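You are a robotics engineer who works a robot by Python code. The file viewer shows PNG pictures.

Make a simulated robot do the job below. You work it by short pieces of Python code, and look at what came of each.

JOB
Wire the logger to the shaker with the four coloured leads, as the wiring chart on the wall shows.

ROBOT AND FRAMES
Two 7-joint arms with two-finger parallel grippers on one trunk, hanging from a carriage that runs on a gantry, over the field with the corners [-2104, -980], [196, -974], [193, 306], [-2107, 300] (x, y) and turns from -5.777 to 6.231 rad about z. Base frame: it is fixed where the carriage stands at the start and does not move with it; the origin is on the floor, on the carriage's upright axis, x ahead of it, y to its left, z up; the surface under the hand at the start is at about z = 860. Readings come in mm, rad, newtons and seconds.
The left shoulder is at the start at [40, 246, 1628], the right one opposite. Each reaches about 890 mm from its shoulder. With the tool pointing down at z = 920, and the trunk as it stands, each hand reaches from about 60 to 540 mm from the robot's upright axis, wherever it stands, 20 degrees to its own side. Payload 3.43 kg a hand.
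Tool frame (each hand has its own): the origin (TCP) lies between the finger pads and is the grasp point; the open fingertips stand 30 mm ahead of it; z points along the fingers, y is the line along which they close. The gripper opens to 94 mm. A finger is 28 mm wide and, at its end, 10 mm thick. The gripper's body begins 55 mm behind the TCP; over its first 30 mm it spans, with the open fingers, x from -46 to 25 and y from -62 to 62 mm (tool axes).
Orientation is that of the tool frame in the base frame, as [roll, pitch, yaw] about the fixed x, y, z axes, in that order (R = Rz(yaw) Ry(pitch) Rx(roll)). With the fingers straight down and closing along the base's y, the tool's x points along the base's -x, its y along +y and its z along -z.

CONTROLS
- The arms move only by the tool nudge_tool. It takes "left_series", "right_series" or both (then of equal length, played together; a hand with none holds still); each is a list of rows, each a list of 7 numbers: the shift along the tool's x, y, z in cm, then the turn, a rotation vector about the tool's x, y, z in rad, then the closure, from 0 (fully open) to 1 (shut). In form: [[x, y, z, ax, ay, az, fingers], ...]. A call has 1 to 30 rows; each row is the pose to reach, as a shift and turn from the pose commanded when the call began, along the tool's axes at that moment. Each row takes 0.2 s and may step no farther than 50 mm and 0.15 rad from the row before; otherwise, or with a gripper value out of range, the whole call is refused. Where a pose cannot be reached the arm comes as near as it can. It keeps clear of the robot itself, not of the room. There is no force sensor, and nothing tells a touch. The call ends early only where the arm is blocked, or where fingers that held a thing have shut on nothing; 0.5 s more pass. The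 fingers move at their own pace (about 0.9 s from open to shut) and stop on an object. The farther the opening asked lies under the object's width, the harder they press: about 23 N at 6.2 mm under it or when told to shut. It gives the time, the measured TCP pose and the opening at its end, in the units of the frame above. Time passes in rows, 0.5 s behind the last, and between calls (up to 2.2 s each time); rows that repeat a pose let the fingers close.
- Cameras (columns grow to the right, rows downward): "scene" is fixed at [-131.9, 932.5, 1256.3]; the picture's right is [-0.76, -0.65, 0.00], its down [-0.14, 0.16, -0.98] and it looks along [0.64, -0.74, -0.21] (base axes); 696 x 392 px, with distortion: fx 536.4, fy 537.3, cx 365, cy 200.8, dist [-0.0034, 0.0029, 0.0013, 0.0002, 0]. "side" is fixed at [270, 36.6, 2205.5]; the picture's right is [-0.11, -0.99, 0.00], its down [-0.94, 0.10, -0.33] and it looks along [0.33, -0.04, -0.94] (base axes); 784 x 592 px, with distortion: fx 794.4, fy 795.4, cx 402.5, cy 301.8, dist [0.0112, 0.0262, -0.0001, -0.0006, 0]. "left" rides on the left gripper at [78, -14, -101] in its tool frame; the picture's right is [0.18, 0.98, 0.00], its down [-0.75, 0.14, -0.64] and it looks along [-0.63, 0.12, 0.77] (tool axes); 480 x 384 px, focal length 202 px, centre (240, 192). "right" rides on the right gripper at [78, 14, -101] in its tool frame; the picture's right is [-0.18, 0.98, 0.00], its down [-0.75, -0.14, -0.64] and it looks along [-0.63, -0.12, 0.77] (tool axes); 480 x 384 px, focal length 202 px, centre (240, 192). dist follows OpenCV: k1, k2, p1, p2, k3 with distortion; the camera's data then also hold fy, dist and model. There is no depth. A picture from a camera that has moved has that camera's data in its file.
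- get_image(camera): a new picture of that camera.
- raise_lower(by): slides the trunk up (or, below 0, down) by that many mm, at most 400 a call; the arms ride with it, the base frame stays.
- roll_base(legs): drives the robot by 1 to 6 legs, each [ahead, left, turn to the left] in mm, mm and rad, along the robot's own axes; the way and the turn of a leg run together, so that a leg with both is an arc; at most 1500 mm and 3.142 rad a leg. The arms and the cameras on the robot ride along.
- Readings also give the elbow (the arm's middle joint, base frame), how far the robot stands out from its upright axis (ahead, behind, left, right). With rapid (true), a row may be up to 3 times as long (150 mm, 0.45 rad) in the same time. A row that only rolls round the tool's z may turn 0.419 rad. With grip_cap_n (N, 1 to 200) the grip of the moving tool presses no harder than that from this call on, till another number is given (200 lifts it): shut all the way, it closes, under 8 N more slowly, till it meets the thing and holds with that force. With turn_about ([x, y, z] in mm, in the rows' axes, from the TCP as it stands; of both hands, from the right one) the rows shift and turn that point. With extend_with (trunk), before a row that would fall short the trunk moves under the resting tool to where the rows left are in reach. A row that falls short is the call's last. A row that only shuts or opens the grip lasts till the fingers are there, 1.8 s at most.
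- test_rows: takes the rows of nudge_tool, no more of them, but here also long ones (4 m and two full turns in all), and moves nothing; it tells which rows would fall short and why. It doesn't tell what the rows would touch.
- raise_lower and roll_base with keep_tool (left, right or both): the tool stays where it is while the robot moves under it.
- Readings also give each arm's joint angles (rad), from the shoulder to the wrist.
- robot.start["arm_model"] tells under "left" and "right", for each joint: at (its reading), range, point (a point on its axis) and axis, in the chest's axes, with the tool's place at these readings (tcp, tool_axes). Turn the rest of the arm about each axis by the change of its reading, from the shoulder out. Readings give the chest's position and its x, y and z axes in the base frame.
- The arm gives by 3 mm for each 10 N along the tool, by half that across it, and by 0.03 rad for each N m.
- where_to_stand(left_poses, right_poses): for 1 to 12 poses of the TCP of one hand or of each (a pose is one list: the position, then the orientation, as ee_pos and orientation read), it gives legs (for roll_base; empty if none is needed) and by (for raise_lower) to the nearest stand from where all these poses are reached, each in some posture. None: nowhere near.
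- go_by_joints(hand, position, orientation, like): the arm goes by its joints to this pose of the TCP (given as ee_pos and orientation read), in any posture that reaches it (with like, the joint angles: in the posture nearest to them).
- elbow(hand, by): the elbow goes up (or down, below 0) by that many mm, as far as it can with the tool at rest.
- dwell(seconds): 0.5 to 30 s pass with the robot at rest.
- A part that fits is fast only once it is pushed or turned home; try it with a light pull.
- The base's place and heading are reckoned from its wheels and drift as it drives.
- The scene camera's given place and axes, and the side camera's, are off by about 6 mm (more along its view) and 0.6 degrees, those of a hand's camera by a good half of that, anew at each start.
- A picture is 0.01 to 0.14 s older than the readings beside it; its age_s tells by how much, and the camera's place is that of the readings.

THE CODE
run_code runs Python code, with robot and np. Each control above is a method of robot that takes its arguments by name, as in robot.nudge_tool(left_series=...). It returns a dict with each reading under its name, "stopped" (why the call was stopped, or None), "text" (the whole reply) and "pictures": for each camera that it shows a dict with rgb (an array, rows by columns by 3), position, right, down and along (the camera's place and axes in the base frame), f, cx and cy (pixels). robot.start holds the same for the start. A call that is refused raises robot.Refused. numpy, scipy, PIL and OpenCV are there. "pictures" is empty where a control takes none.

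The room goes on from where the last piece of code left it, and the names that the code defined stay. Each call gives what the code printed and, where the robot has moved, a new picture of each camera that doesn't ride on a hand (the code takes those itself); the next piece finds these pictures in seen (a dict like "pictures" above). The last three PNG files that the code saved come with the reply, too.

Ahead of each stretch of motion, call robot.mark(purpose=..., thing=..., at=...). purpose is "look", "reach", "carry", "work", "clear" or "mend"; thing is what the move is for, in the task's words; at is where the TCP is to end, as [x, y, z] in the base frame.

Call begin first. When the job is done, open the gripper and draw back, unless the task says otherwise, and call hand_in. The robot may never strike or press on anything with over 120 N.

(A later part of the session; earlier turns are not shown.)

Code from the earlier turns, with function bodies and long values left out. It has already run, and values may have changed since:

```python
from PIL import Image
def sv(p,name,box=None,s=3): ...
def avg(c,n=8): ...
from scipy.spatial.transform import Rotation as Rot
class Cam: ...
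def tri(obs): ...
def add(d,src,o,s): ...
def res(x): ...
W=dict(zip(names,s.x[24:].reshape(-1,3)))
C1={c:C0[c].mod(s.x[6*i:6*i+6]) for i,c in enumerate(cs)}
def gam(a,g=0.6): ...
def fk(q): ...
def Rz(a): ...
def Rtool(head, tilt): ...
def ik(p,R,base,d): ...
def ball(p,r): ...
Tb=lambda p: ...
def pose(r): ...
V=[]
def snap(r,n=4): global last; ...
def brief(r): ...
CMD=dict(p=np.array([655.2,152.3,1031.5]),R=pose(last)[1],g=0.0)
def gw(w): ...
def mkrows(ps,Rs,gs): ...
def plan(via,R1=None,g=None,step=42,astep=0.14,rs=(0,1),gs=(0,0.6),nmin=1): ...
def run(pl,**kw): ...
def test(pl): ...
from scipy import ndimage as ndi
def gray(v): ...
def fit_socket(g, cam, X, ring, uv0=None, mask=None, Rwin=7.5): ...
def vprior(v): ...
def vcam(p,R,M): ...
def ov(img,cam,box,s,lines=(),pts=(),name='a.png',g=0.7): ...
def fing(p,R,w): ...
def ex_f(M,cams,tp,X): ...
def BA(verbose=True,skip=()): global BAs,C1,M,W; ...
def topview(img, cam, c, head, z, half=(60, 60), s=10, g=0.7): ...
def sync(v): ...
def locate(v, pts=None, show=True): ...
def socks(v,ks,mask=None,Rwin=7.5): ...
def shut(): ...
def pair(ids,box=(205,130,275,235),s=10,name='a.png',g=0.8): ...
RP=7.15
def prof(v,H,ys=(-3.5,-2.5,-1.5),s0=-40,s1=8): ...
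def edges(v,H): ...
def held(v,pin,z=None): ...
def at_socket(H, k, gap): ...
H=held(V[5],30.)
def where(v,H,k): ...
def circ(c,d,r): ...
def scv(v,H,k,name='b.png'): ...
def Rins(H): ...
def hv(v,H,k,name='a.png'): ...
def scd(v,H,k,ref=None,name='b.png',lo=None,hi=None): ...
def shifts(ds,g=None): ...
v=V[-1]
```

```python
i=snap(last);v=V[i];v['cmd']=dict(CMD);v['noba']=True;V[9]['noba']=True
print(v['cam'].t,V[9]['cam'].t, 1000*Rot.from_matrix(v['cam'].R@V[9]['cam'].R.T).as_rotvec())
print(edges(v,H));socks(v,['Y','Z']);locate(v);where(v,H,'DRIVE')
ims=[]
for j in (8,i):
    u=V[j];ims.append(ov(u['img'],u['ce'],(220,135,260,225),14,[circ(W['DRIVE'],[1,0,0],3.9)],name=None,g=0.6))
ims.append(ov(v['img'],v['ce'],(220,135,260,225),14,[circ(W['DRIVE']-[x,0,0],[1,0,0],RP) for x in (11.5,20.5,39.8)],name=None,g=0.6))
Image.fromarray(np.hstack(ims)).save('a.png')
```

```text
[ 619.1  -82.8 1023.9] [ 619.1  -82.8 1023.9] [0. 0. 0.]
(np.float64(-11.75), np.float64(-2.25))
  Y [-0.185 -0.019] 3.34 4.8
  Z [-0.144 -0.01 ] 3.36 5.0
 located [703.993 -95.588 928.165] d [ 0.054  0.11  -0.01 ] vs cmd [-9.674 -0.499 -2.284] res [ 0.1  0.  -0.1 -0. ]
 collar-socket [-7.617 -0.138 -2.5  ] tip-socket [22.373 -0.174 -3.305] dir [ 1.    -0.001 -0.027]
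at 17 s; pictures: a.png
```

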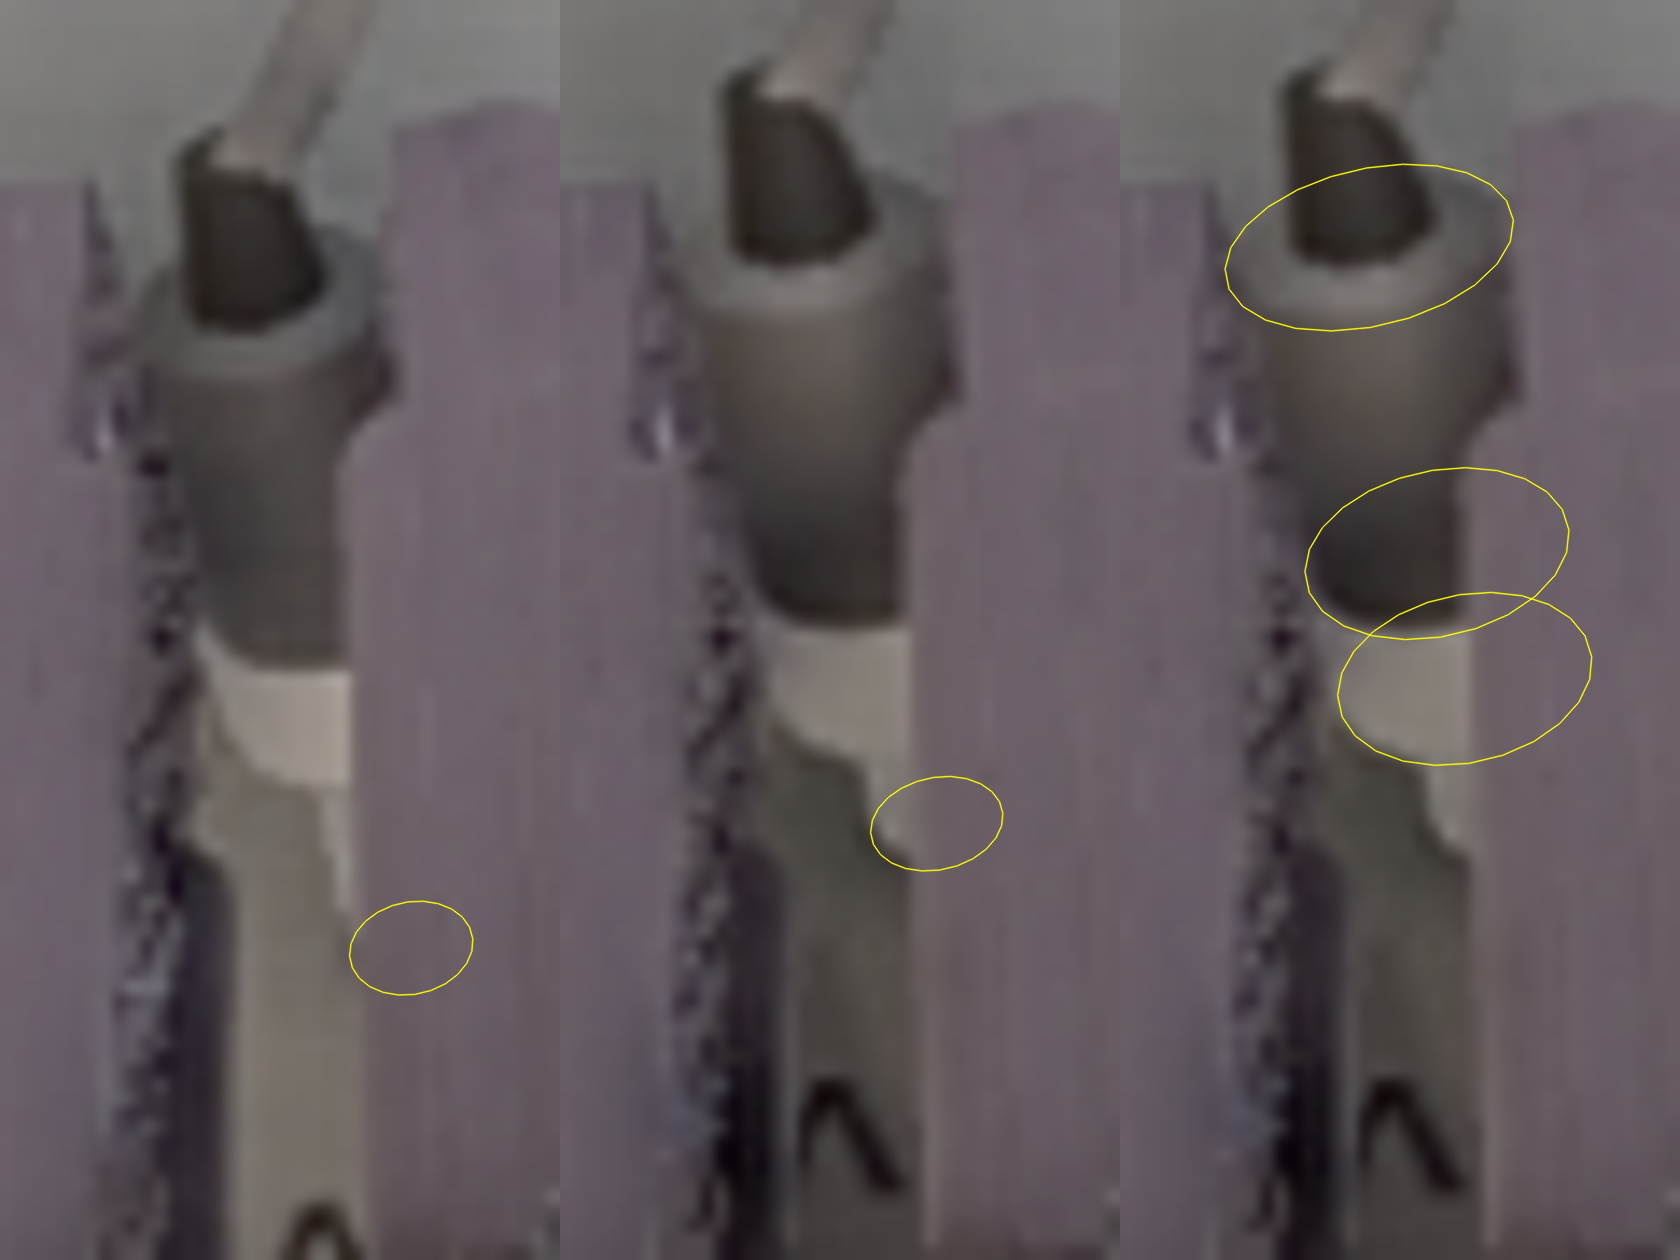

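```python
def tweak(steps,g=None,piv=(0,0,25.)):
    # steps: (dx,dy,dz,dtilt[,dyaw]) of the grip point, from the pose commanded now
    piv=np.array(piv);c=CMD['p']+CMD['R']@piv;ps=[];Rs=[]
    for s in steps:
        R=Rz(s[4] if len(s)>4 else 0)@Rot.from_euler('y',-s[3]).as_matrix()@CMD['R'];Rs.append(R);ps.append(c+np.array(s[:3],float)-R@piv)
    gs=[CMD['g']]*len(ps) if g is None else (list(g) if np.ndim(g) else [g]*len(ps))
    return run((ps,Rs,gs))
def plugview(ids,k,gap,name='a.png'):
    ims=[]
    for j in ids[:-1]:
        u=V[j];ims.append(ov(u['img'],M,(220,125,260,215),13,name=None,g=0.6))
    u=V[ids[-1]];ims.append(ov(u['img'],M,(220,125,260,215),13,name=None,g=0.6))
    ims.append(ov(u['img'],u['ce'],(220,125,260,215),13,[circ(W[k]-[x+gap,0,0],[1,0,0],RP) for x in (0,9,28.3)],name=None,g=0.6))
    Image.fromarray(np.hstack(ims)).save(name)
def gapnow(v,k):
    # gap of the collar to the socket if the plug is on the socket's axis
    ss=np.arange(-35,3,0.1);o=[]
    for y in (-3.5,-2.5,-1.5):
        uv=v['ce'].proj(W[k]+ss[:,None]*[1,0,0]+[0,y,np.sqrt(RP**2-y*y)])-0.5
        o.append([ndi.map_coordinates(v['img']['f32'][...,c],[uv[:,1],uv[:,0]],order=1) for c in range(3)])
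    g=np.gradient(ndi.gaussian_filter1d(np.mean(o,0).min(0),5));return round(-ss[np.argmax(g)]-8.75,2)
print(gapnow(V[8],'DRIVE'),gapnow(V[10],'DRIVE'))
r=tweak([(0,0,1.5,0.014),(0,0,3.0,0.028)])
v=V[-1];v['noba']=True;print(edges(v,H));socks(v,['Y','Z']);locate(v);where(v,H,'DRIVE');g_=gapnow(v,'DRIVE');print('gap',g_)
plugview([10,11],'DRIVE',g_)
```

```text
21.65 12.35
t 17.7 stop None p [703.8, -95.4, 928.3] o [3.134, 0.096, 3.132] w 13.4 q [0.019, -0.005, 0.691, 1.506, -0.099, -1.422, -0.133] chest [156.8, 187.6, 1508.7]
 view 11 rows 2 err ee [-9.171 -0.311 -5.073] cam [-8.56   0.116 -4.793] rot mrad [-0.125 26.58  -5.766]
(np.float64(-11.5), np.float64(-2.75))
  Y [ 0.19  -0.155] 3.34 4.6
  Z [ 0.331 -0.319] 3.38 4.9
 located [704.088 -95.196 928.697] d [-0.036 -0.084  0.251] vs cmd [-8.883 -0.107 -4.676] res [ 0.2 -0.3 -0.3  0.4]
 collar-socket [-6.789  0.064 -1.341] tip-socket [23.211 -0.165 -1.272] dir [ 1.    -0.008  0.002]
gap 11.05
at 18 s; pictures: scene, side, a.png
```

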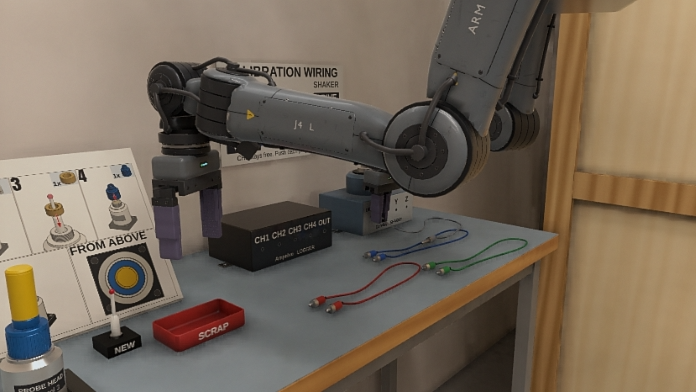

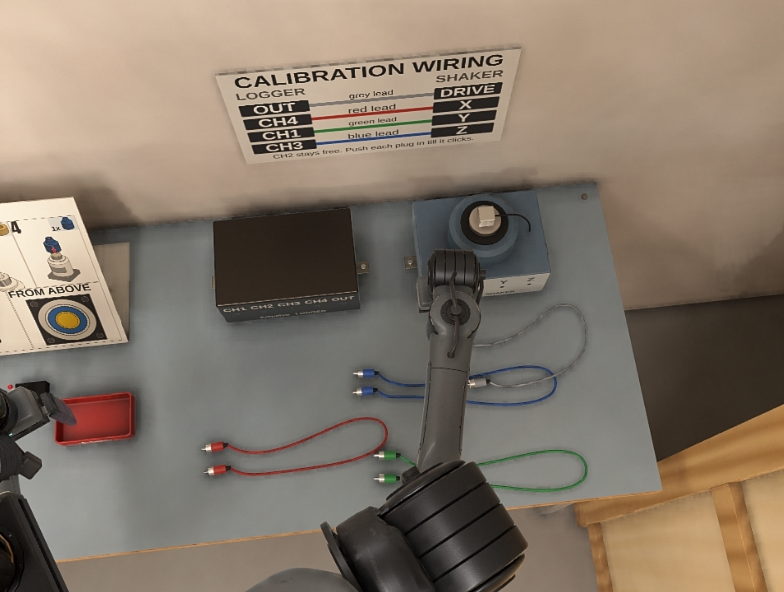

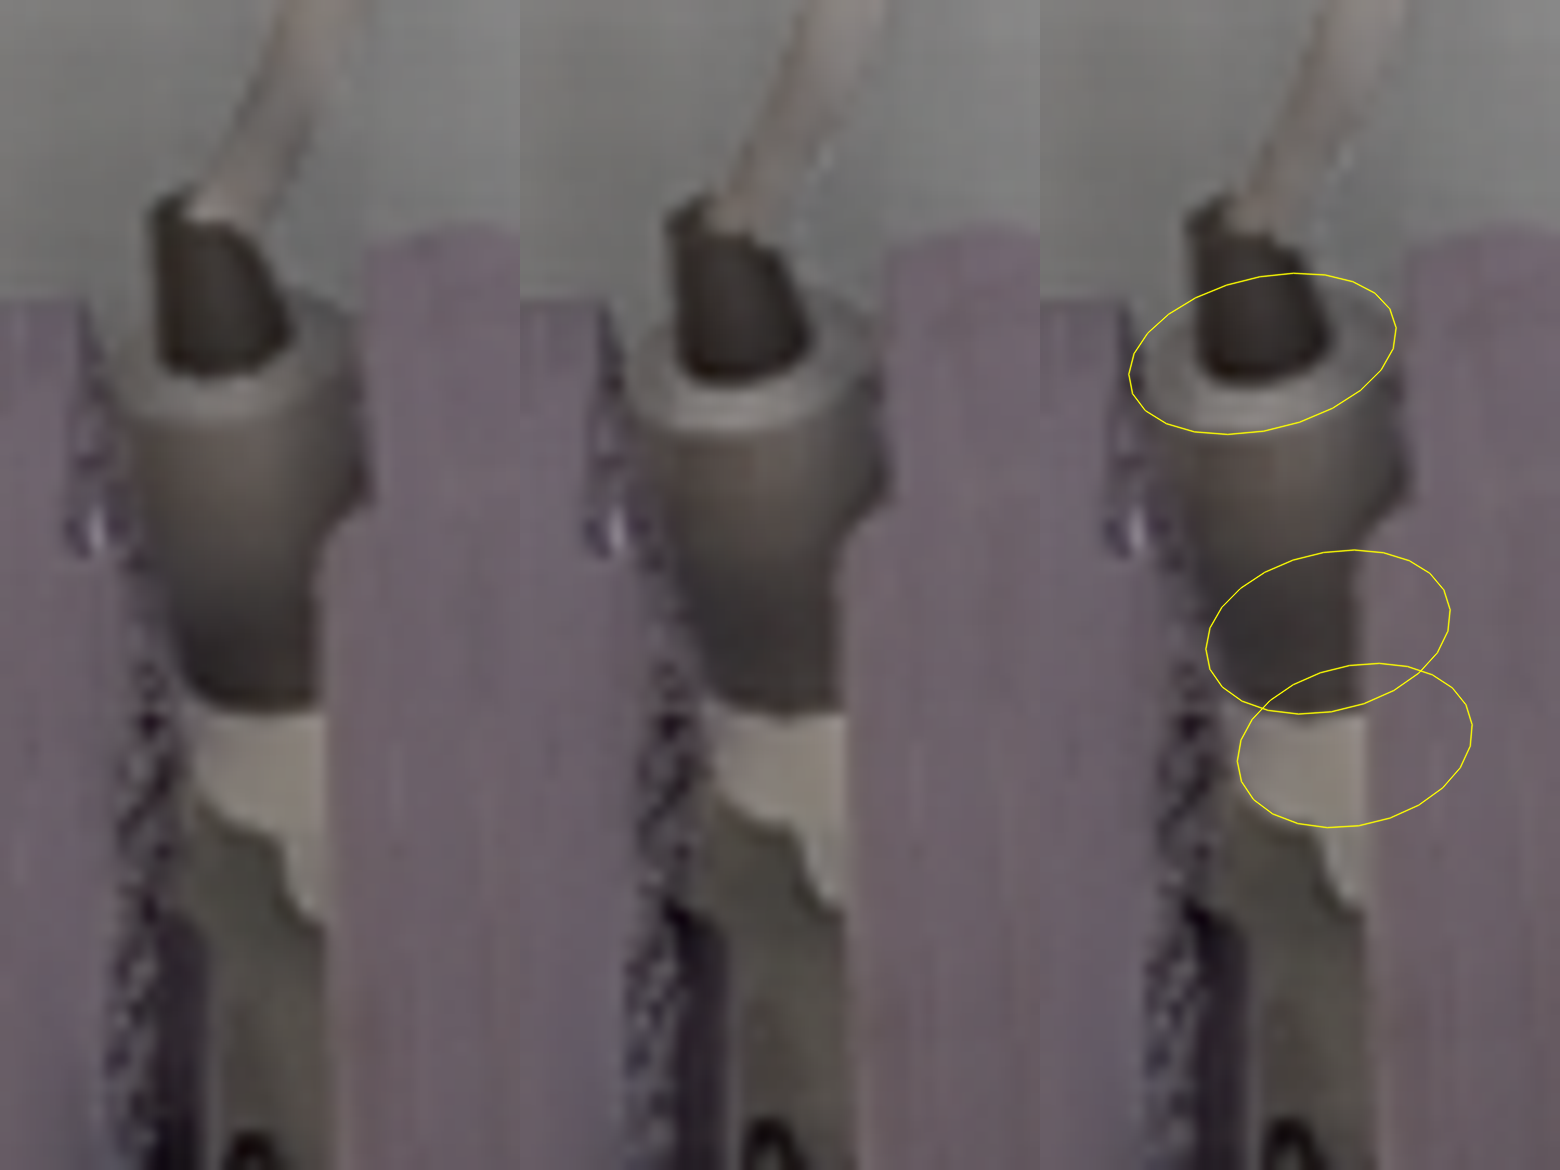

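```python
def after(k,ks,prev=None):
    v=V[-1];v['noba']=True;socks(v,ks);locate(v);where(v,H,k);g_=gapnow(v,k);print('edges',edges(v,H),'gap',g_)
    plugview([len(V)-2 if prev is None else prev,len(V)-1],k,g_);return v
r=tweak([(0.5,0,1,0),(1,0,2,0),(1.5,0,3.0,0)])
v=after('DRIVE',['Y','Z'])
```

```text
t 18.4 stop None p [706.3, -95.8, 929.2] o [3.135, 0.096, 3.132] w 13.4 q [0.023, -0.002, 0.689, 1.504, -0.098, -1.426, -0.131] chest [156.9, 187.6, 1508.8]
 view 12 rows 3 err ee [-8.171 -0.711 -7.173] cam [-9.562  0.915 -5.28 ] rot mrad [-1.119 26.587 -5.875]
  Y [-0.092  0.032] 3.33 4.2
  Z [-0.129  0.009] 3.39 4.9
 located [705.669 -94.85  930.108] d [ 0.04   0.047 -0.048] vs cmd [-8.802  0.239 -6.265] res [-0.  -0.1  0.1  0.1]
 collar-socket [-5.204  0.396  0.074] tip-socket [24.795  0.165  0.147] dir [ 1.    -0.008  0.002]
edges (np.float64(-11.25), np.float64(-3.25)) gap 8.15
at 18 s; pictures: scene, side, a.png
```

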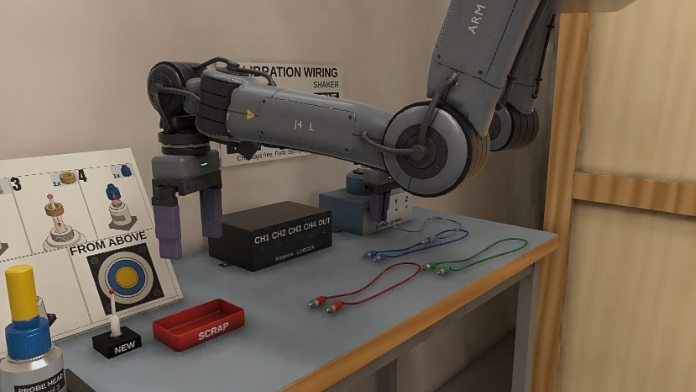

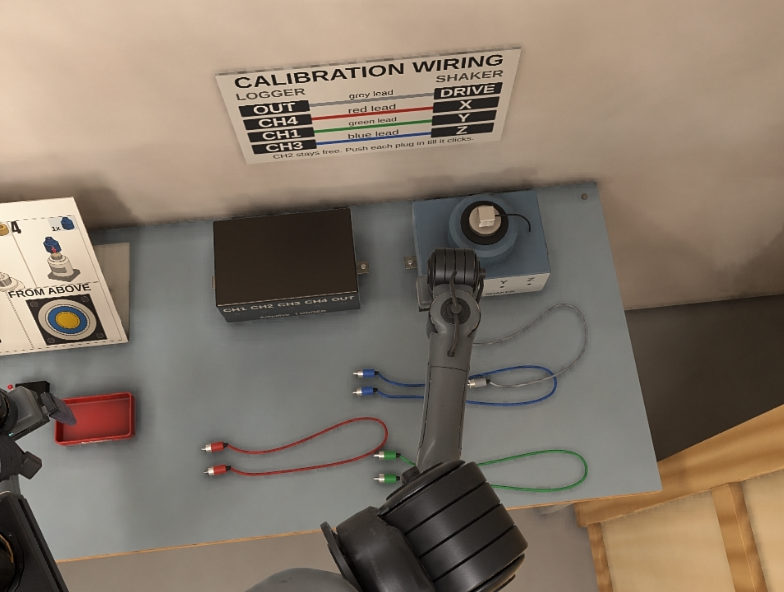

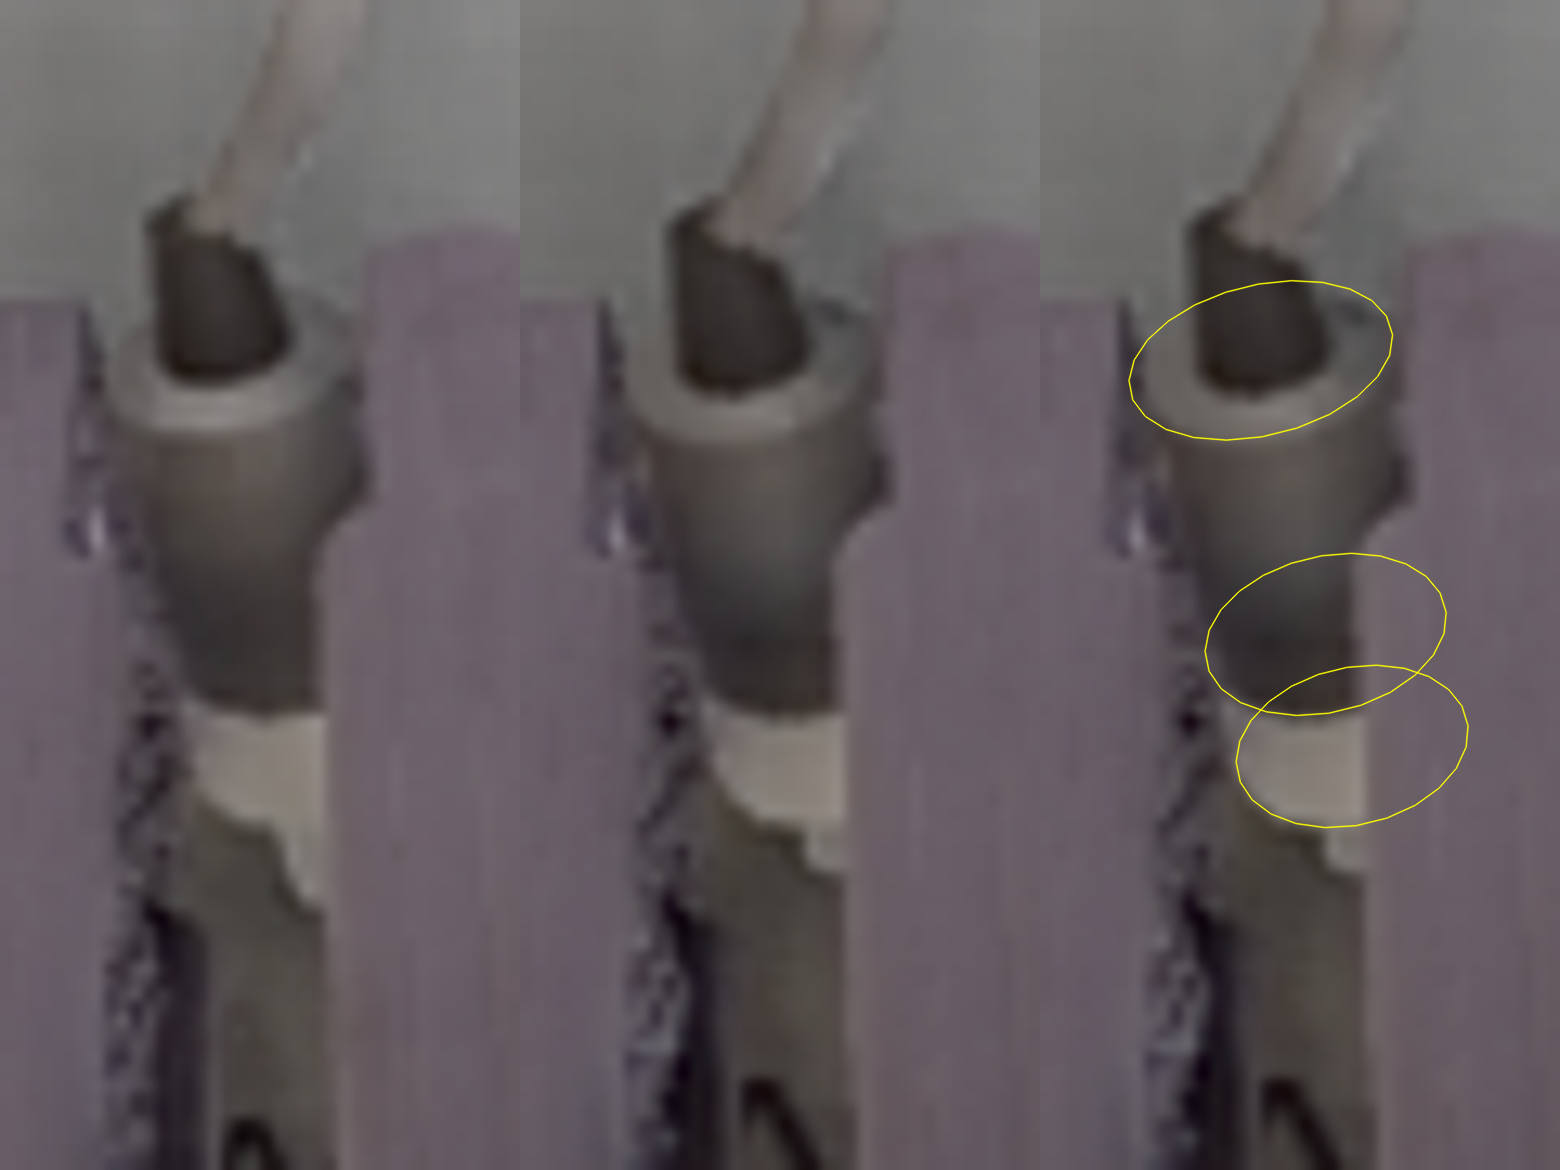

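```python
r=tweak([(2.5,0,-0.6,0),(5,0,-1,0),(7.5,0,-1,0),(9.5,0,-1,0)])
v=after('DRIVE',['Y','Z'])
```

```text
t 19.5 stop None p [713.7, -94.8, 930.2] o [3.132, 0.099, 3.134] w 13.3 q [0.044, 0.014, 0.688, 1.475, -0.098, -1.419, -0.131] chest [156.7, 187.6, 1508.9]
 view 13 rows 4 err ee [-10.271   0.289  -5.173] cam [-9.349  0.291 -4.855] rot mrad [ 1.819 23.568 -3.545]
  Y [-0.348 -0.119] 3.35 4.8
  Z [-0.581 -0.12 ] 3.42 5.7
 located [714.466 -94.659 930.241] d [ 0.304  0.115 -0.116] vs cmd [-9.505  0.429 -5.132] res [-0.3 -0.   0.4  0.1]
 collar-socket [3.657 0.68  0.264] tip-socket [33.656  0.513  0.414] dir [ 1.    -0.006  0.005]
edges (np.float64(-11.5), np.float64(-3.25)) gap -0.75
at 19 s; pictures: scene, side, a.png
```

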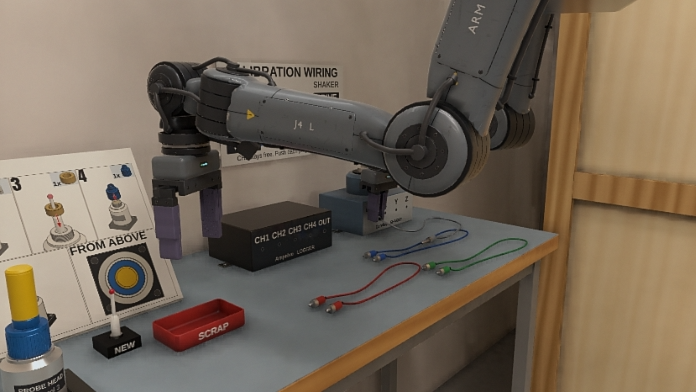

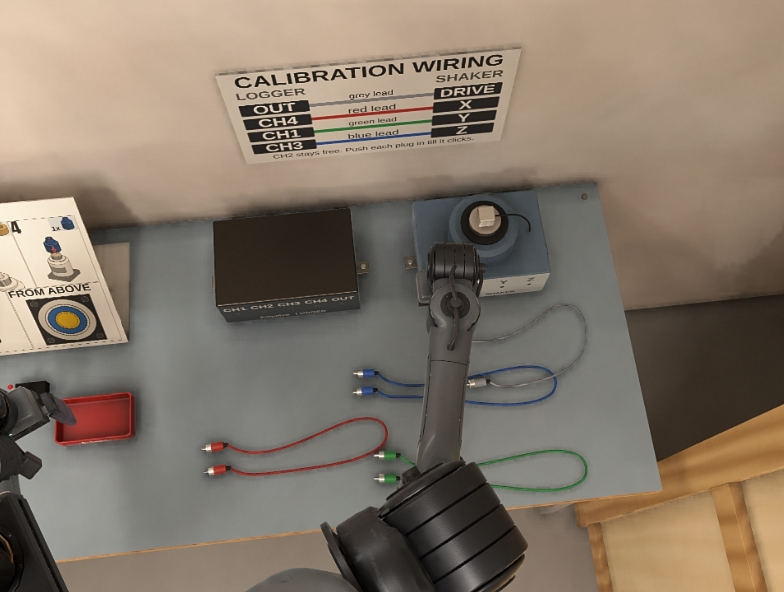

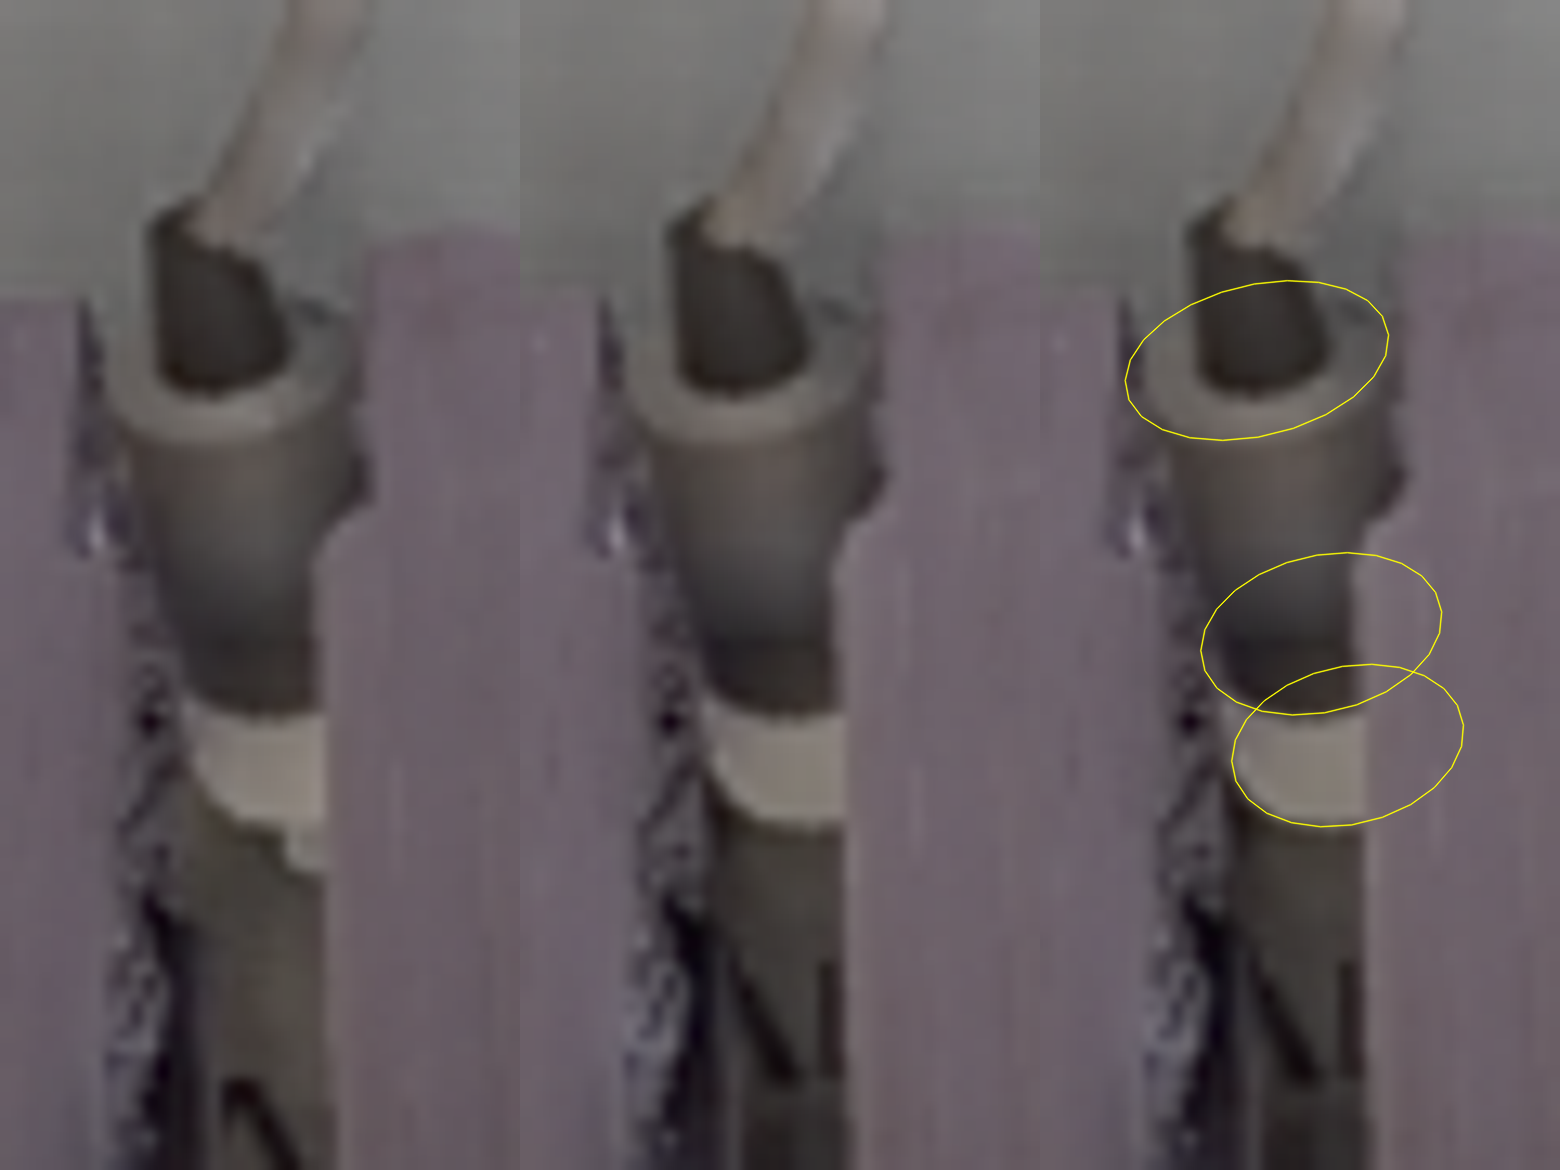

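```python
r=tweak([(1,0,0.2,0.002),(2,0,0.4,0.004)])
v=after('DRIVE',['Y','Z'])
```

```text
t 20.1 stop None p [713.8, -94.9, 930.3] o [3.131, 0.095, 3.136] w 13.4 q [0.047, 0.016, 0.686, 1.471, -0.098, -1.424, -0.131] chest [156.2, 187.6, 1508.9]
 view 14 rows 2 err ee [-12.072   0.189  -5.461] cam [-10.494   0.571  -4.907] rot mrad [ 2.812 31.565 -1.434]
  Y [-0.167  0.109] 3.35 4.8
  Z [-0.356  0.084] 3.42 5.5
 located [714.647 -94.727 930.366] d [ 0.099  0.054 -0.182] vs cmd [-11.225   0.361  -5.394] res [-0.3 -0.1  0.4  0.1]
 collar-socket [3.721 0.633 0.286] tip-socket [33.721  0.477  0.295] dir [ 1.    -0.005  0.   ]
edges (np.float64(-11.5), np.float64(-3.25)) gap -0.95
at 20 s; pictures: scene, side, a.png
```

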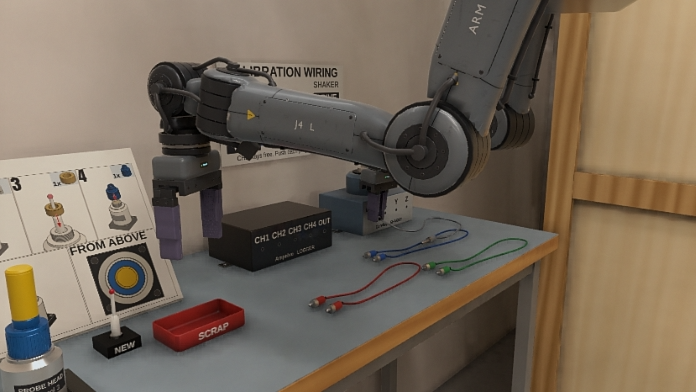

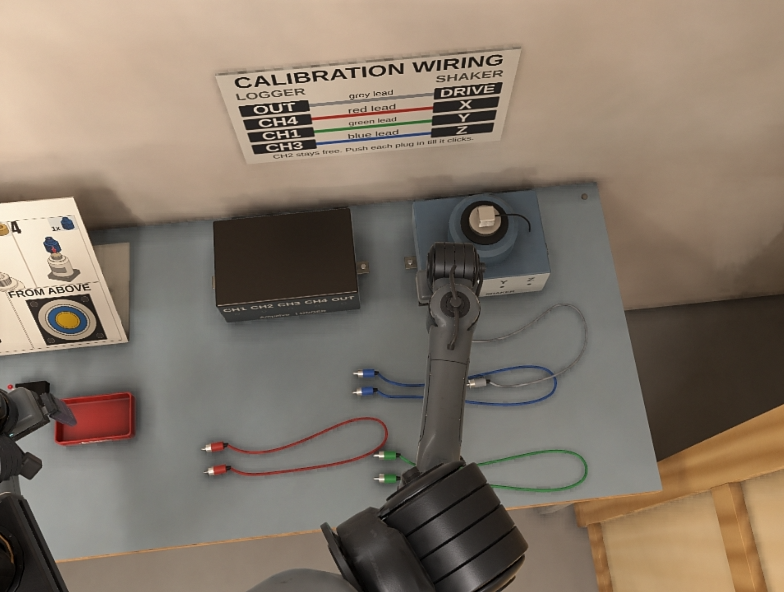

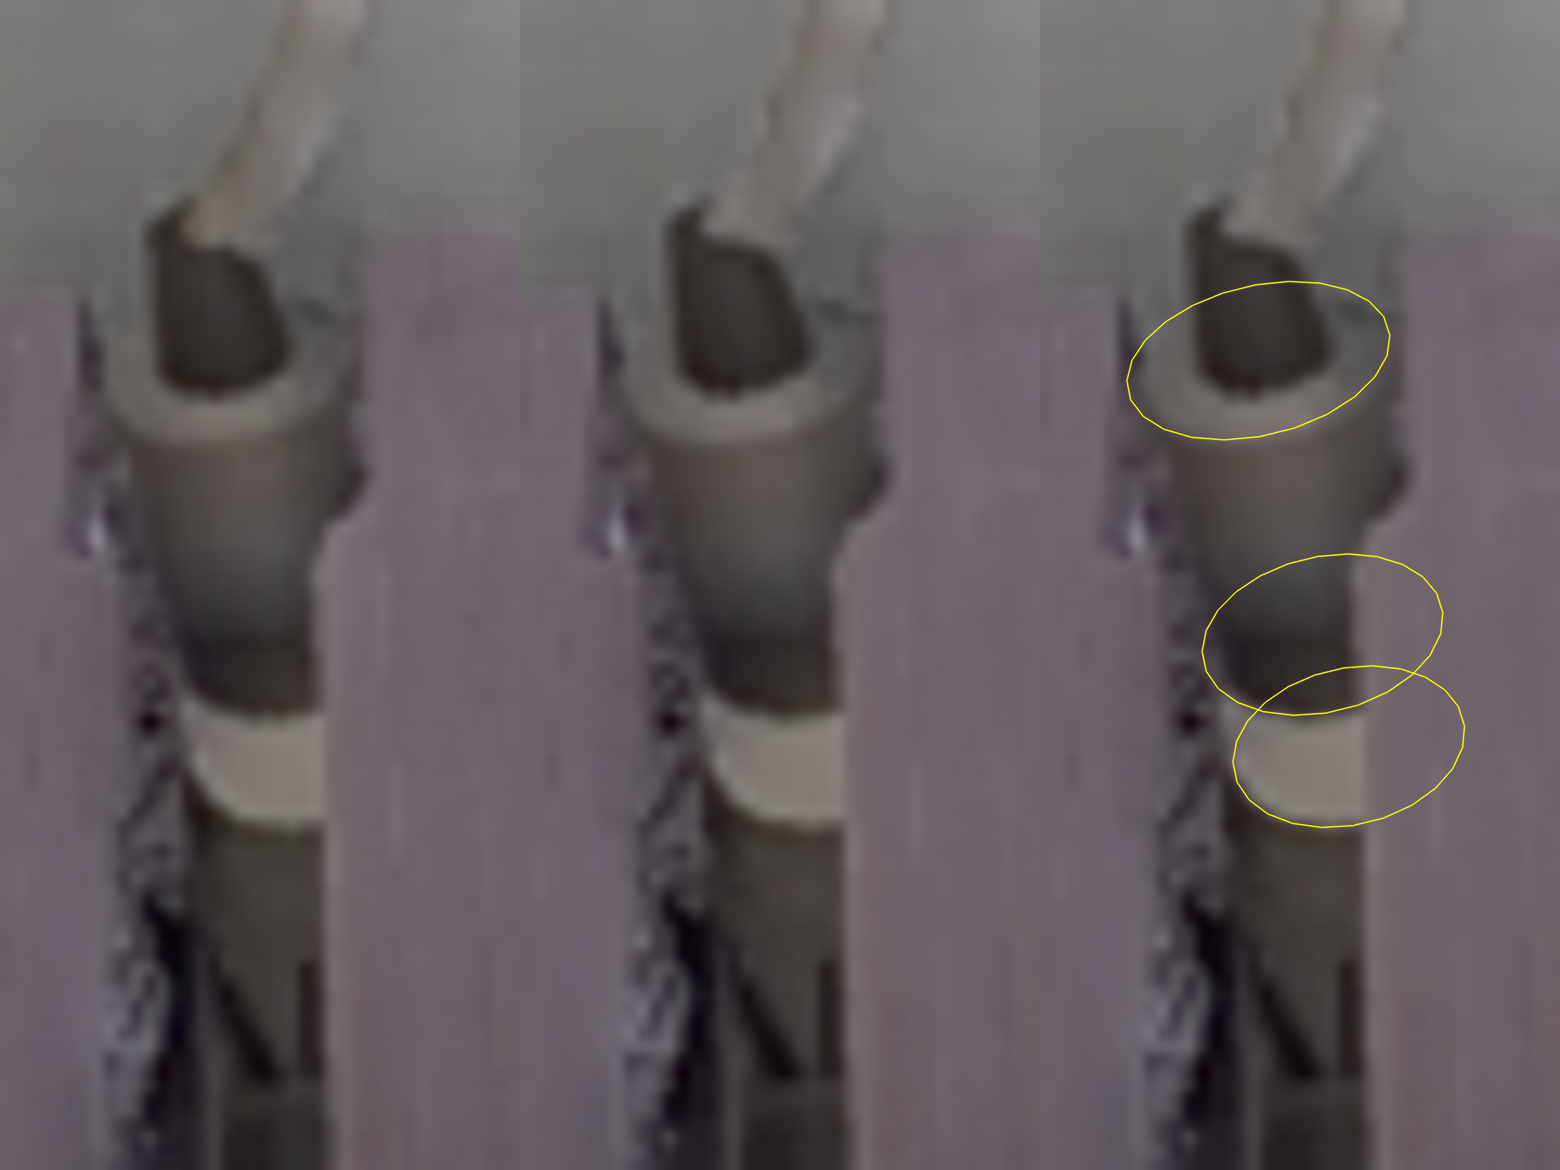

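```python
def tilt_of(R): return np.arctan2(R[0,2],-R[2,2])
def pull(v,by=2.7):
    piv=np.array([0,0,25.]);d=(v['pe']+v['Re']@piv)-(CMD['p']+CMD['R']@piv)+[-by,0,-0.45*by]
    dt=tilt_of(v['Re'])-tilt_of(CMD['R'])-0.0025*by
    return tweak([(*(d*u),dt*u) for u in (0.4,0.8,1.0)])
r=pull(v)
v=after('DRIVE',['Y','Z'])
sv(v['img'],'b.png',None,3)
sv(gam(avg('side')['f32'],.8),'c.png',(330,280,650,510),4.5)
```

```text
t 21.2 stop None p [713.8, -95.0, 930.3] o [3.132, 0.095, 3.14] w 13.3 q [0.037, 0.01, 0.688, 1.478, -0.099, -1.424, -0.133] chest [159.2, 185.7, 1508.0]
 view 15 rows 3 err ee [ 1.685 -0.316  1.133] cam [1.914 0.815 1.099] rot mrad [ 1.802 -7.513  2.42 ]
  Y [ 0.084 -0.672] 3.36 4.8
  Z [-0.114 -0.663] 3.42 5.4
 located [714.305 -94.603 930.552] d [ 0.43  -0.157  0.304] vs cmd [2.19  0.081 1.385] res [-0.4  0.1  0.4  0.2]
 collar-socket [3.377 0.847 0.47 ] tip-socket [33.377  0.84   0.477] dir [ 1. -0.  0.]
edges (np.float64(-11.5), np.float64(-3.25)) gap -0.65
at 21 s; pictures: scene, side, a.png, b.png, c.png
```

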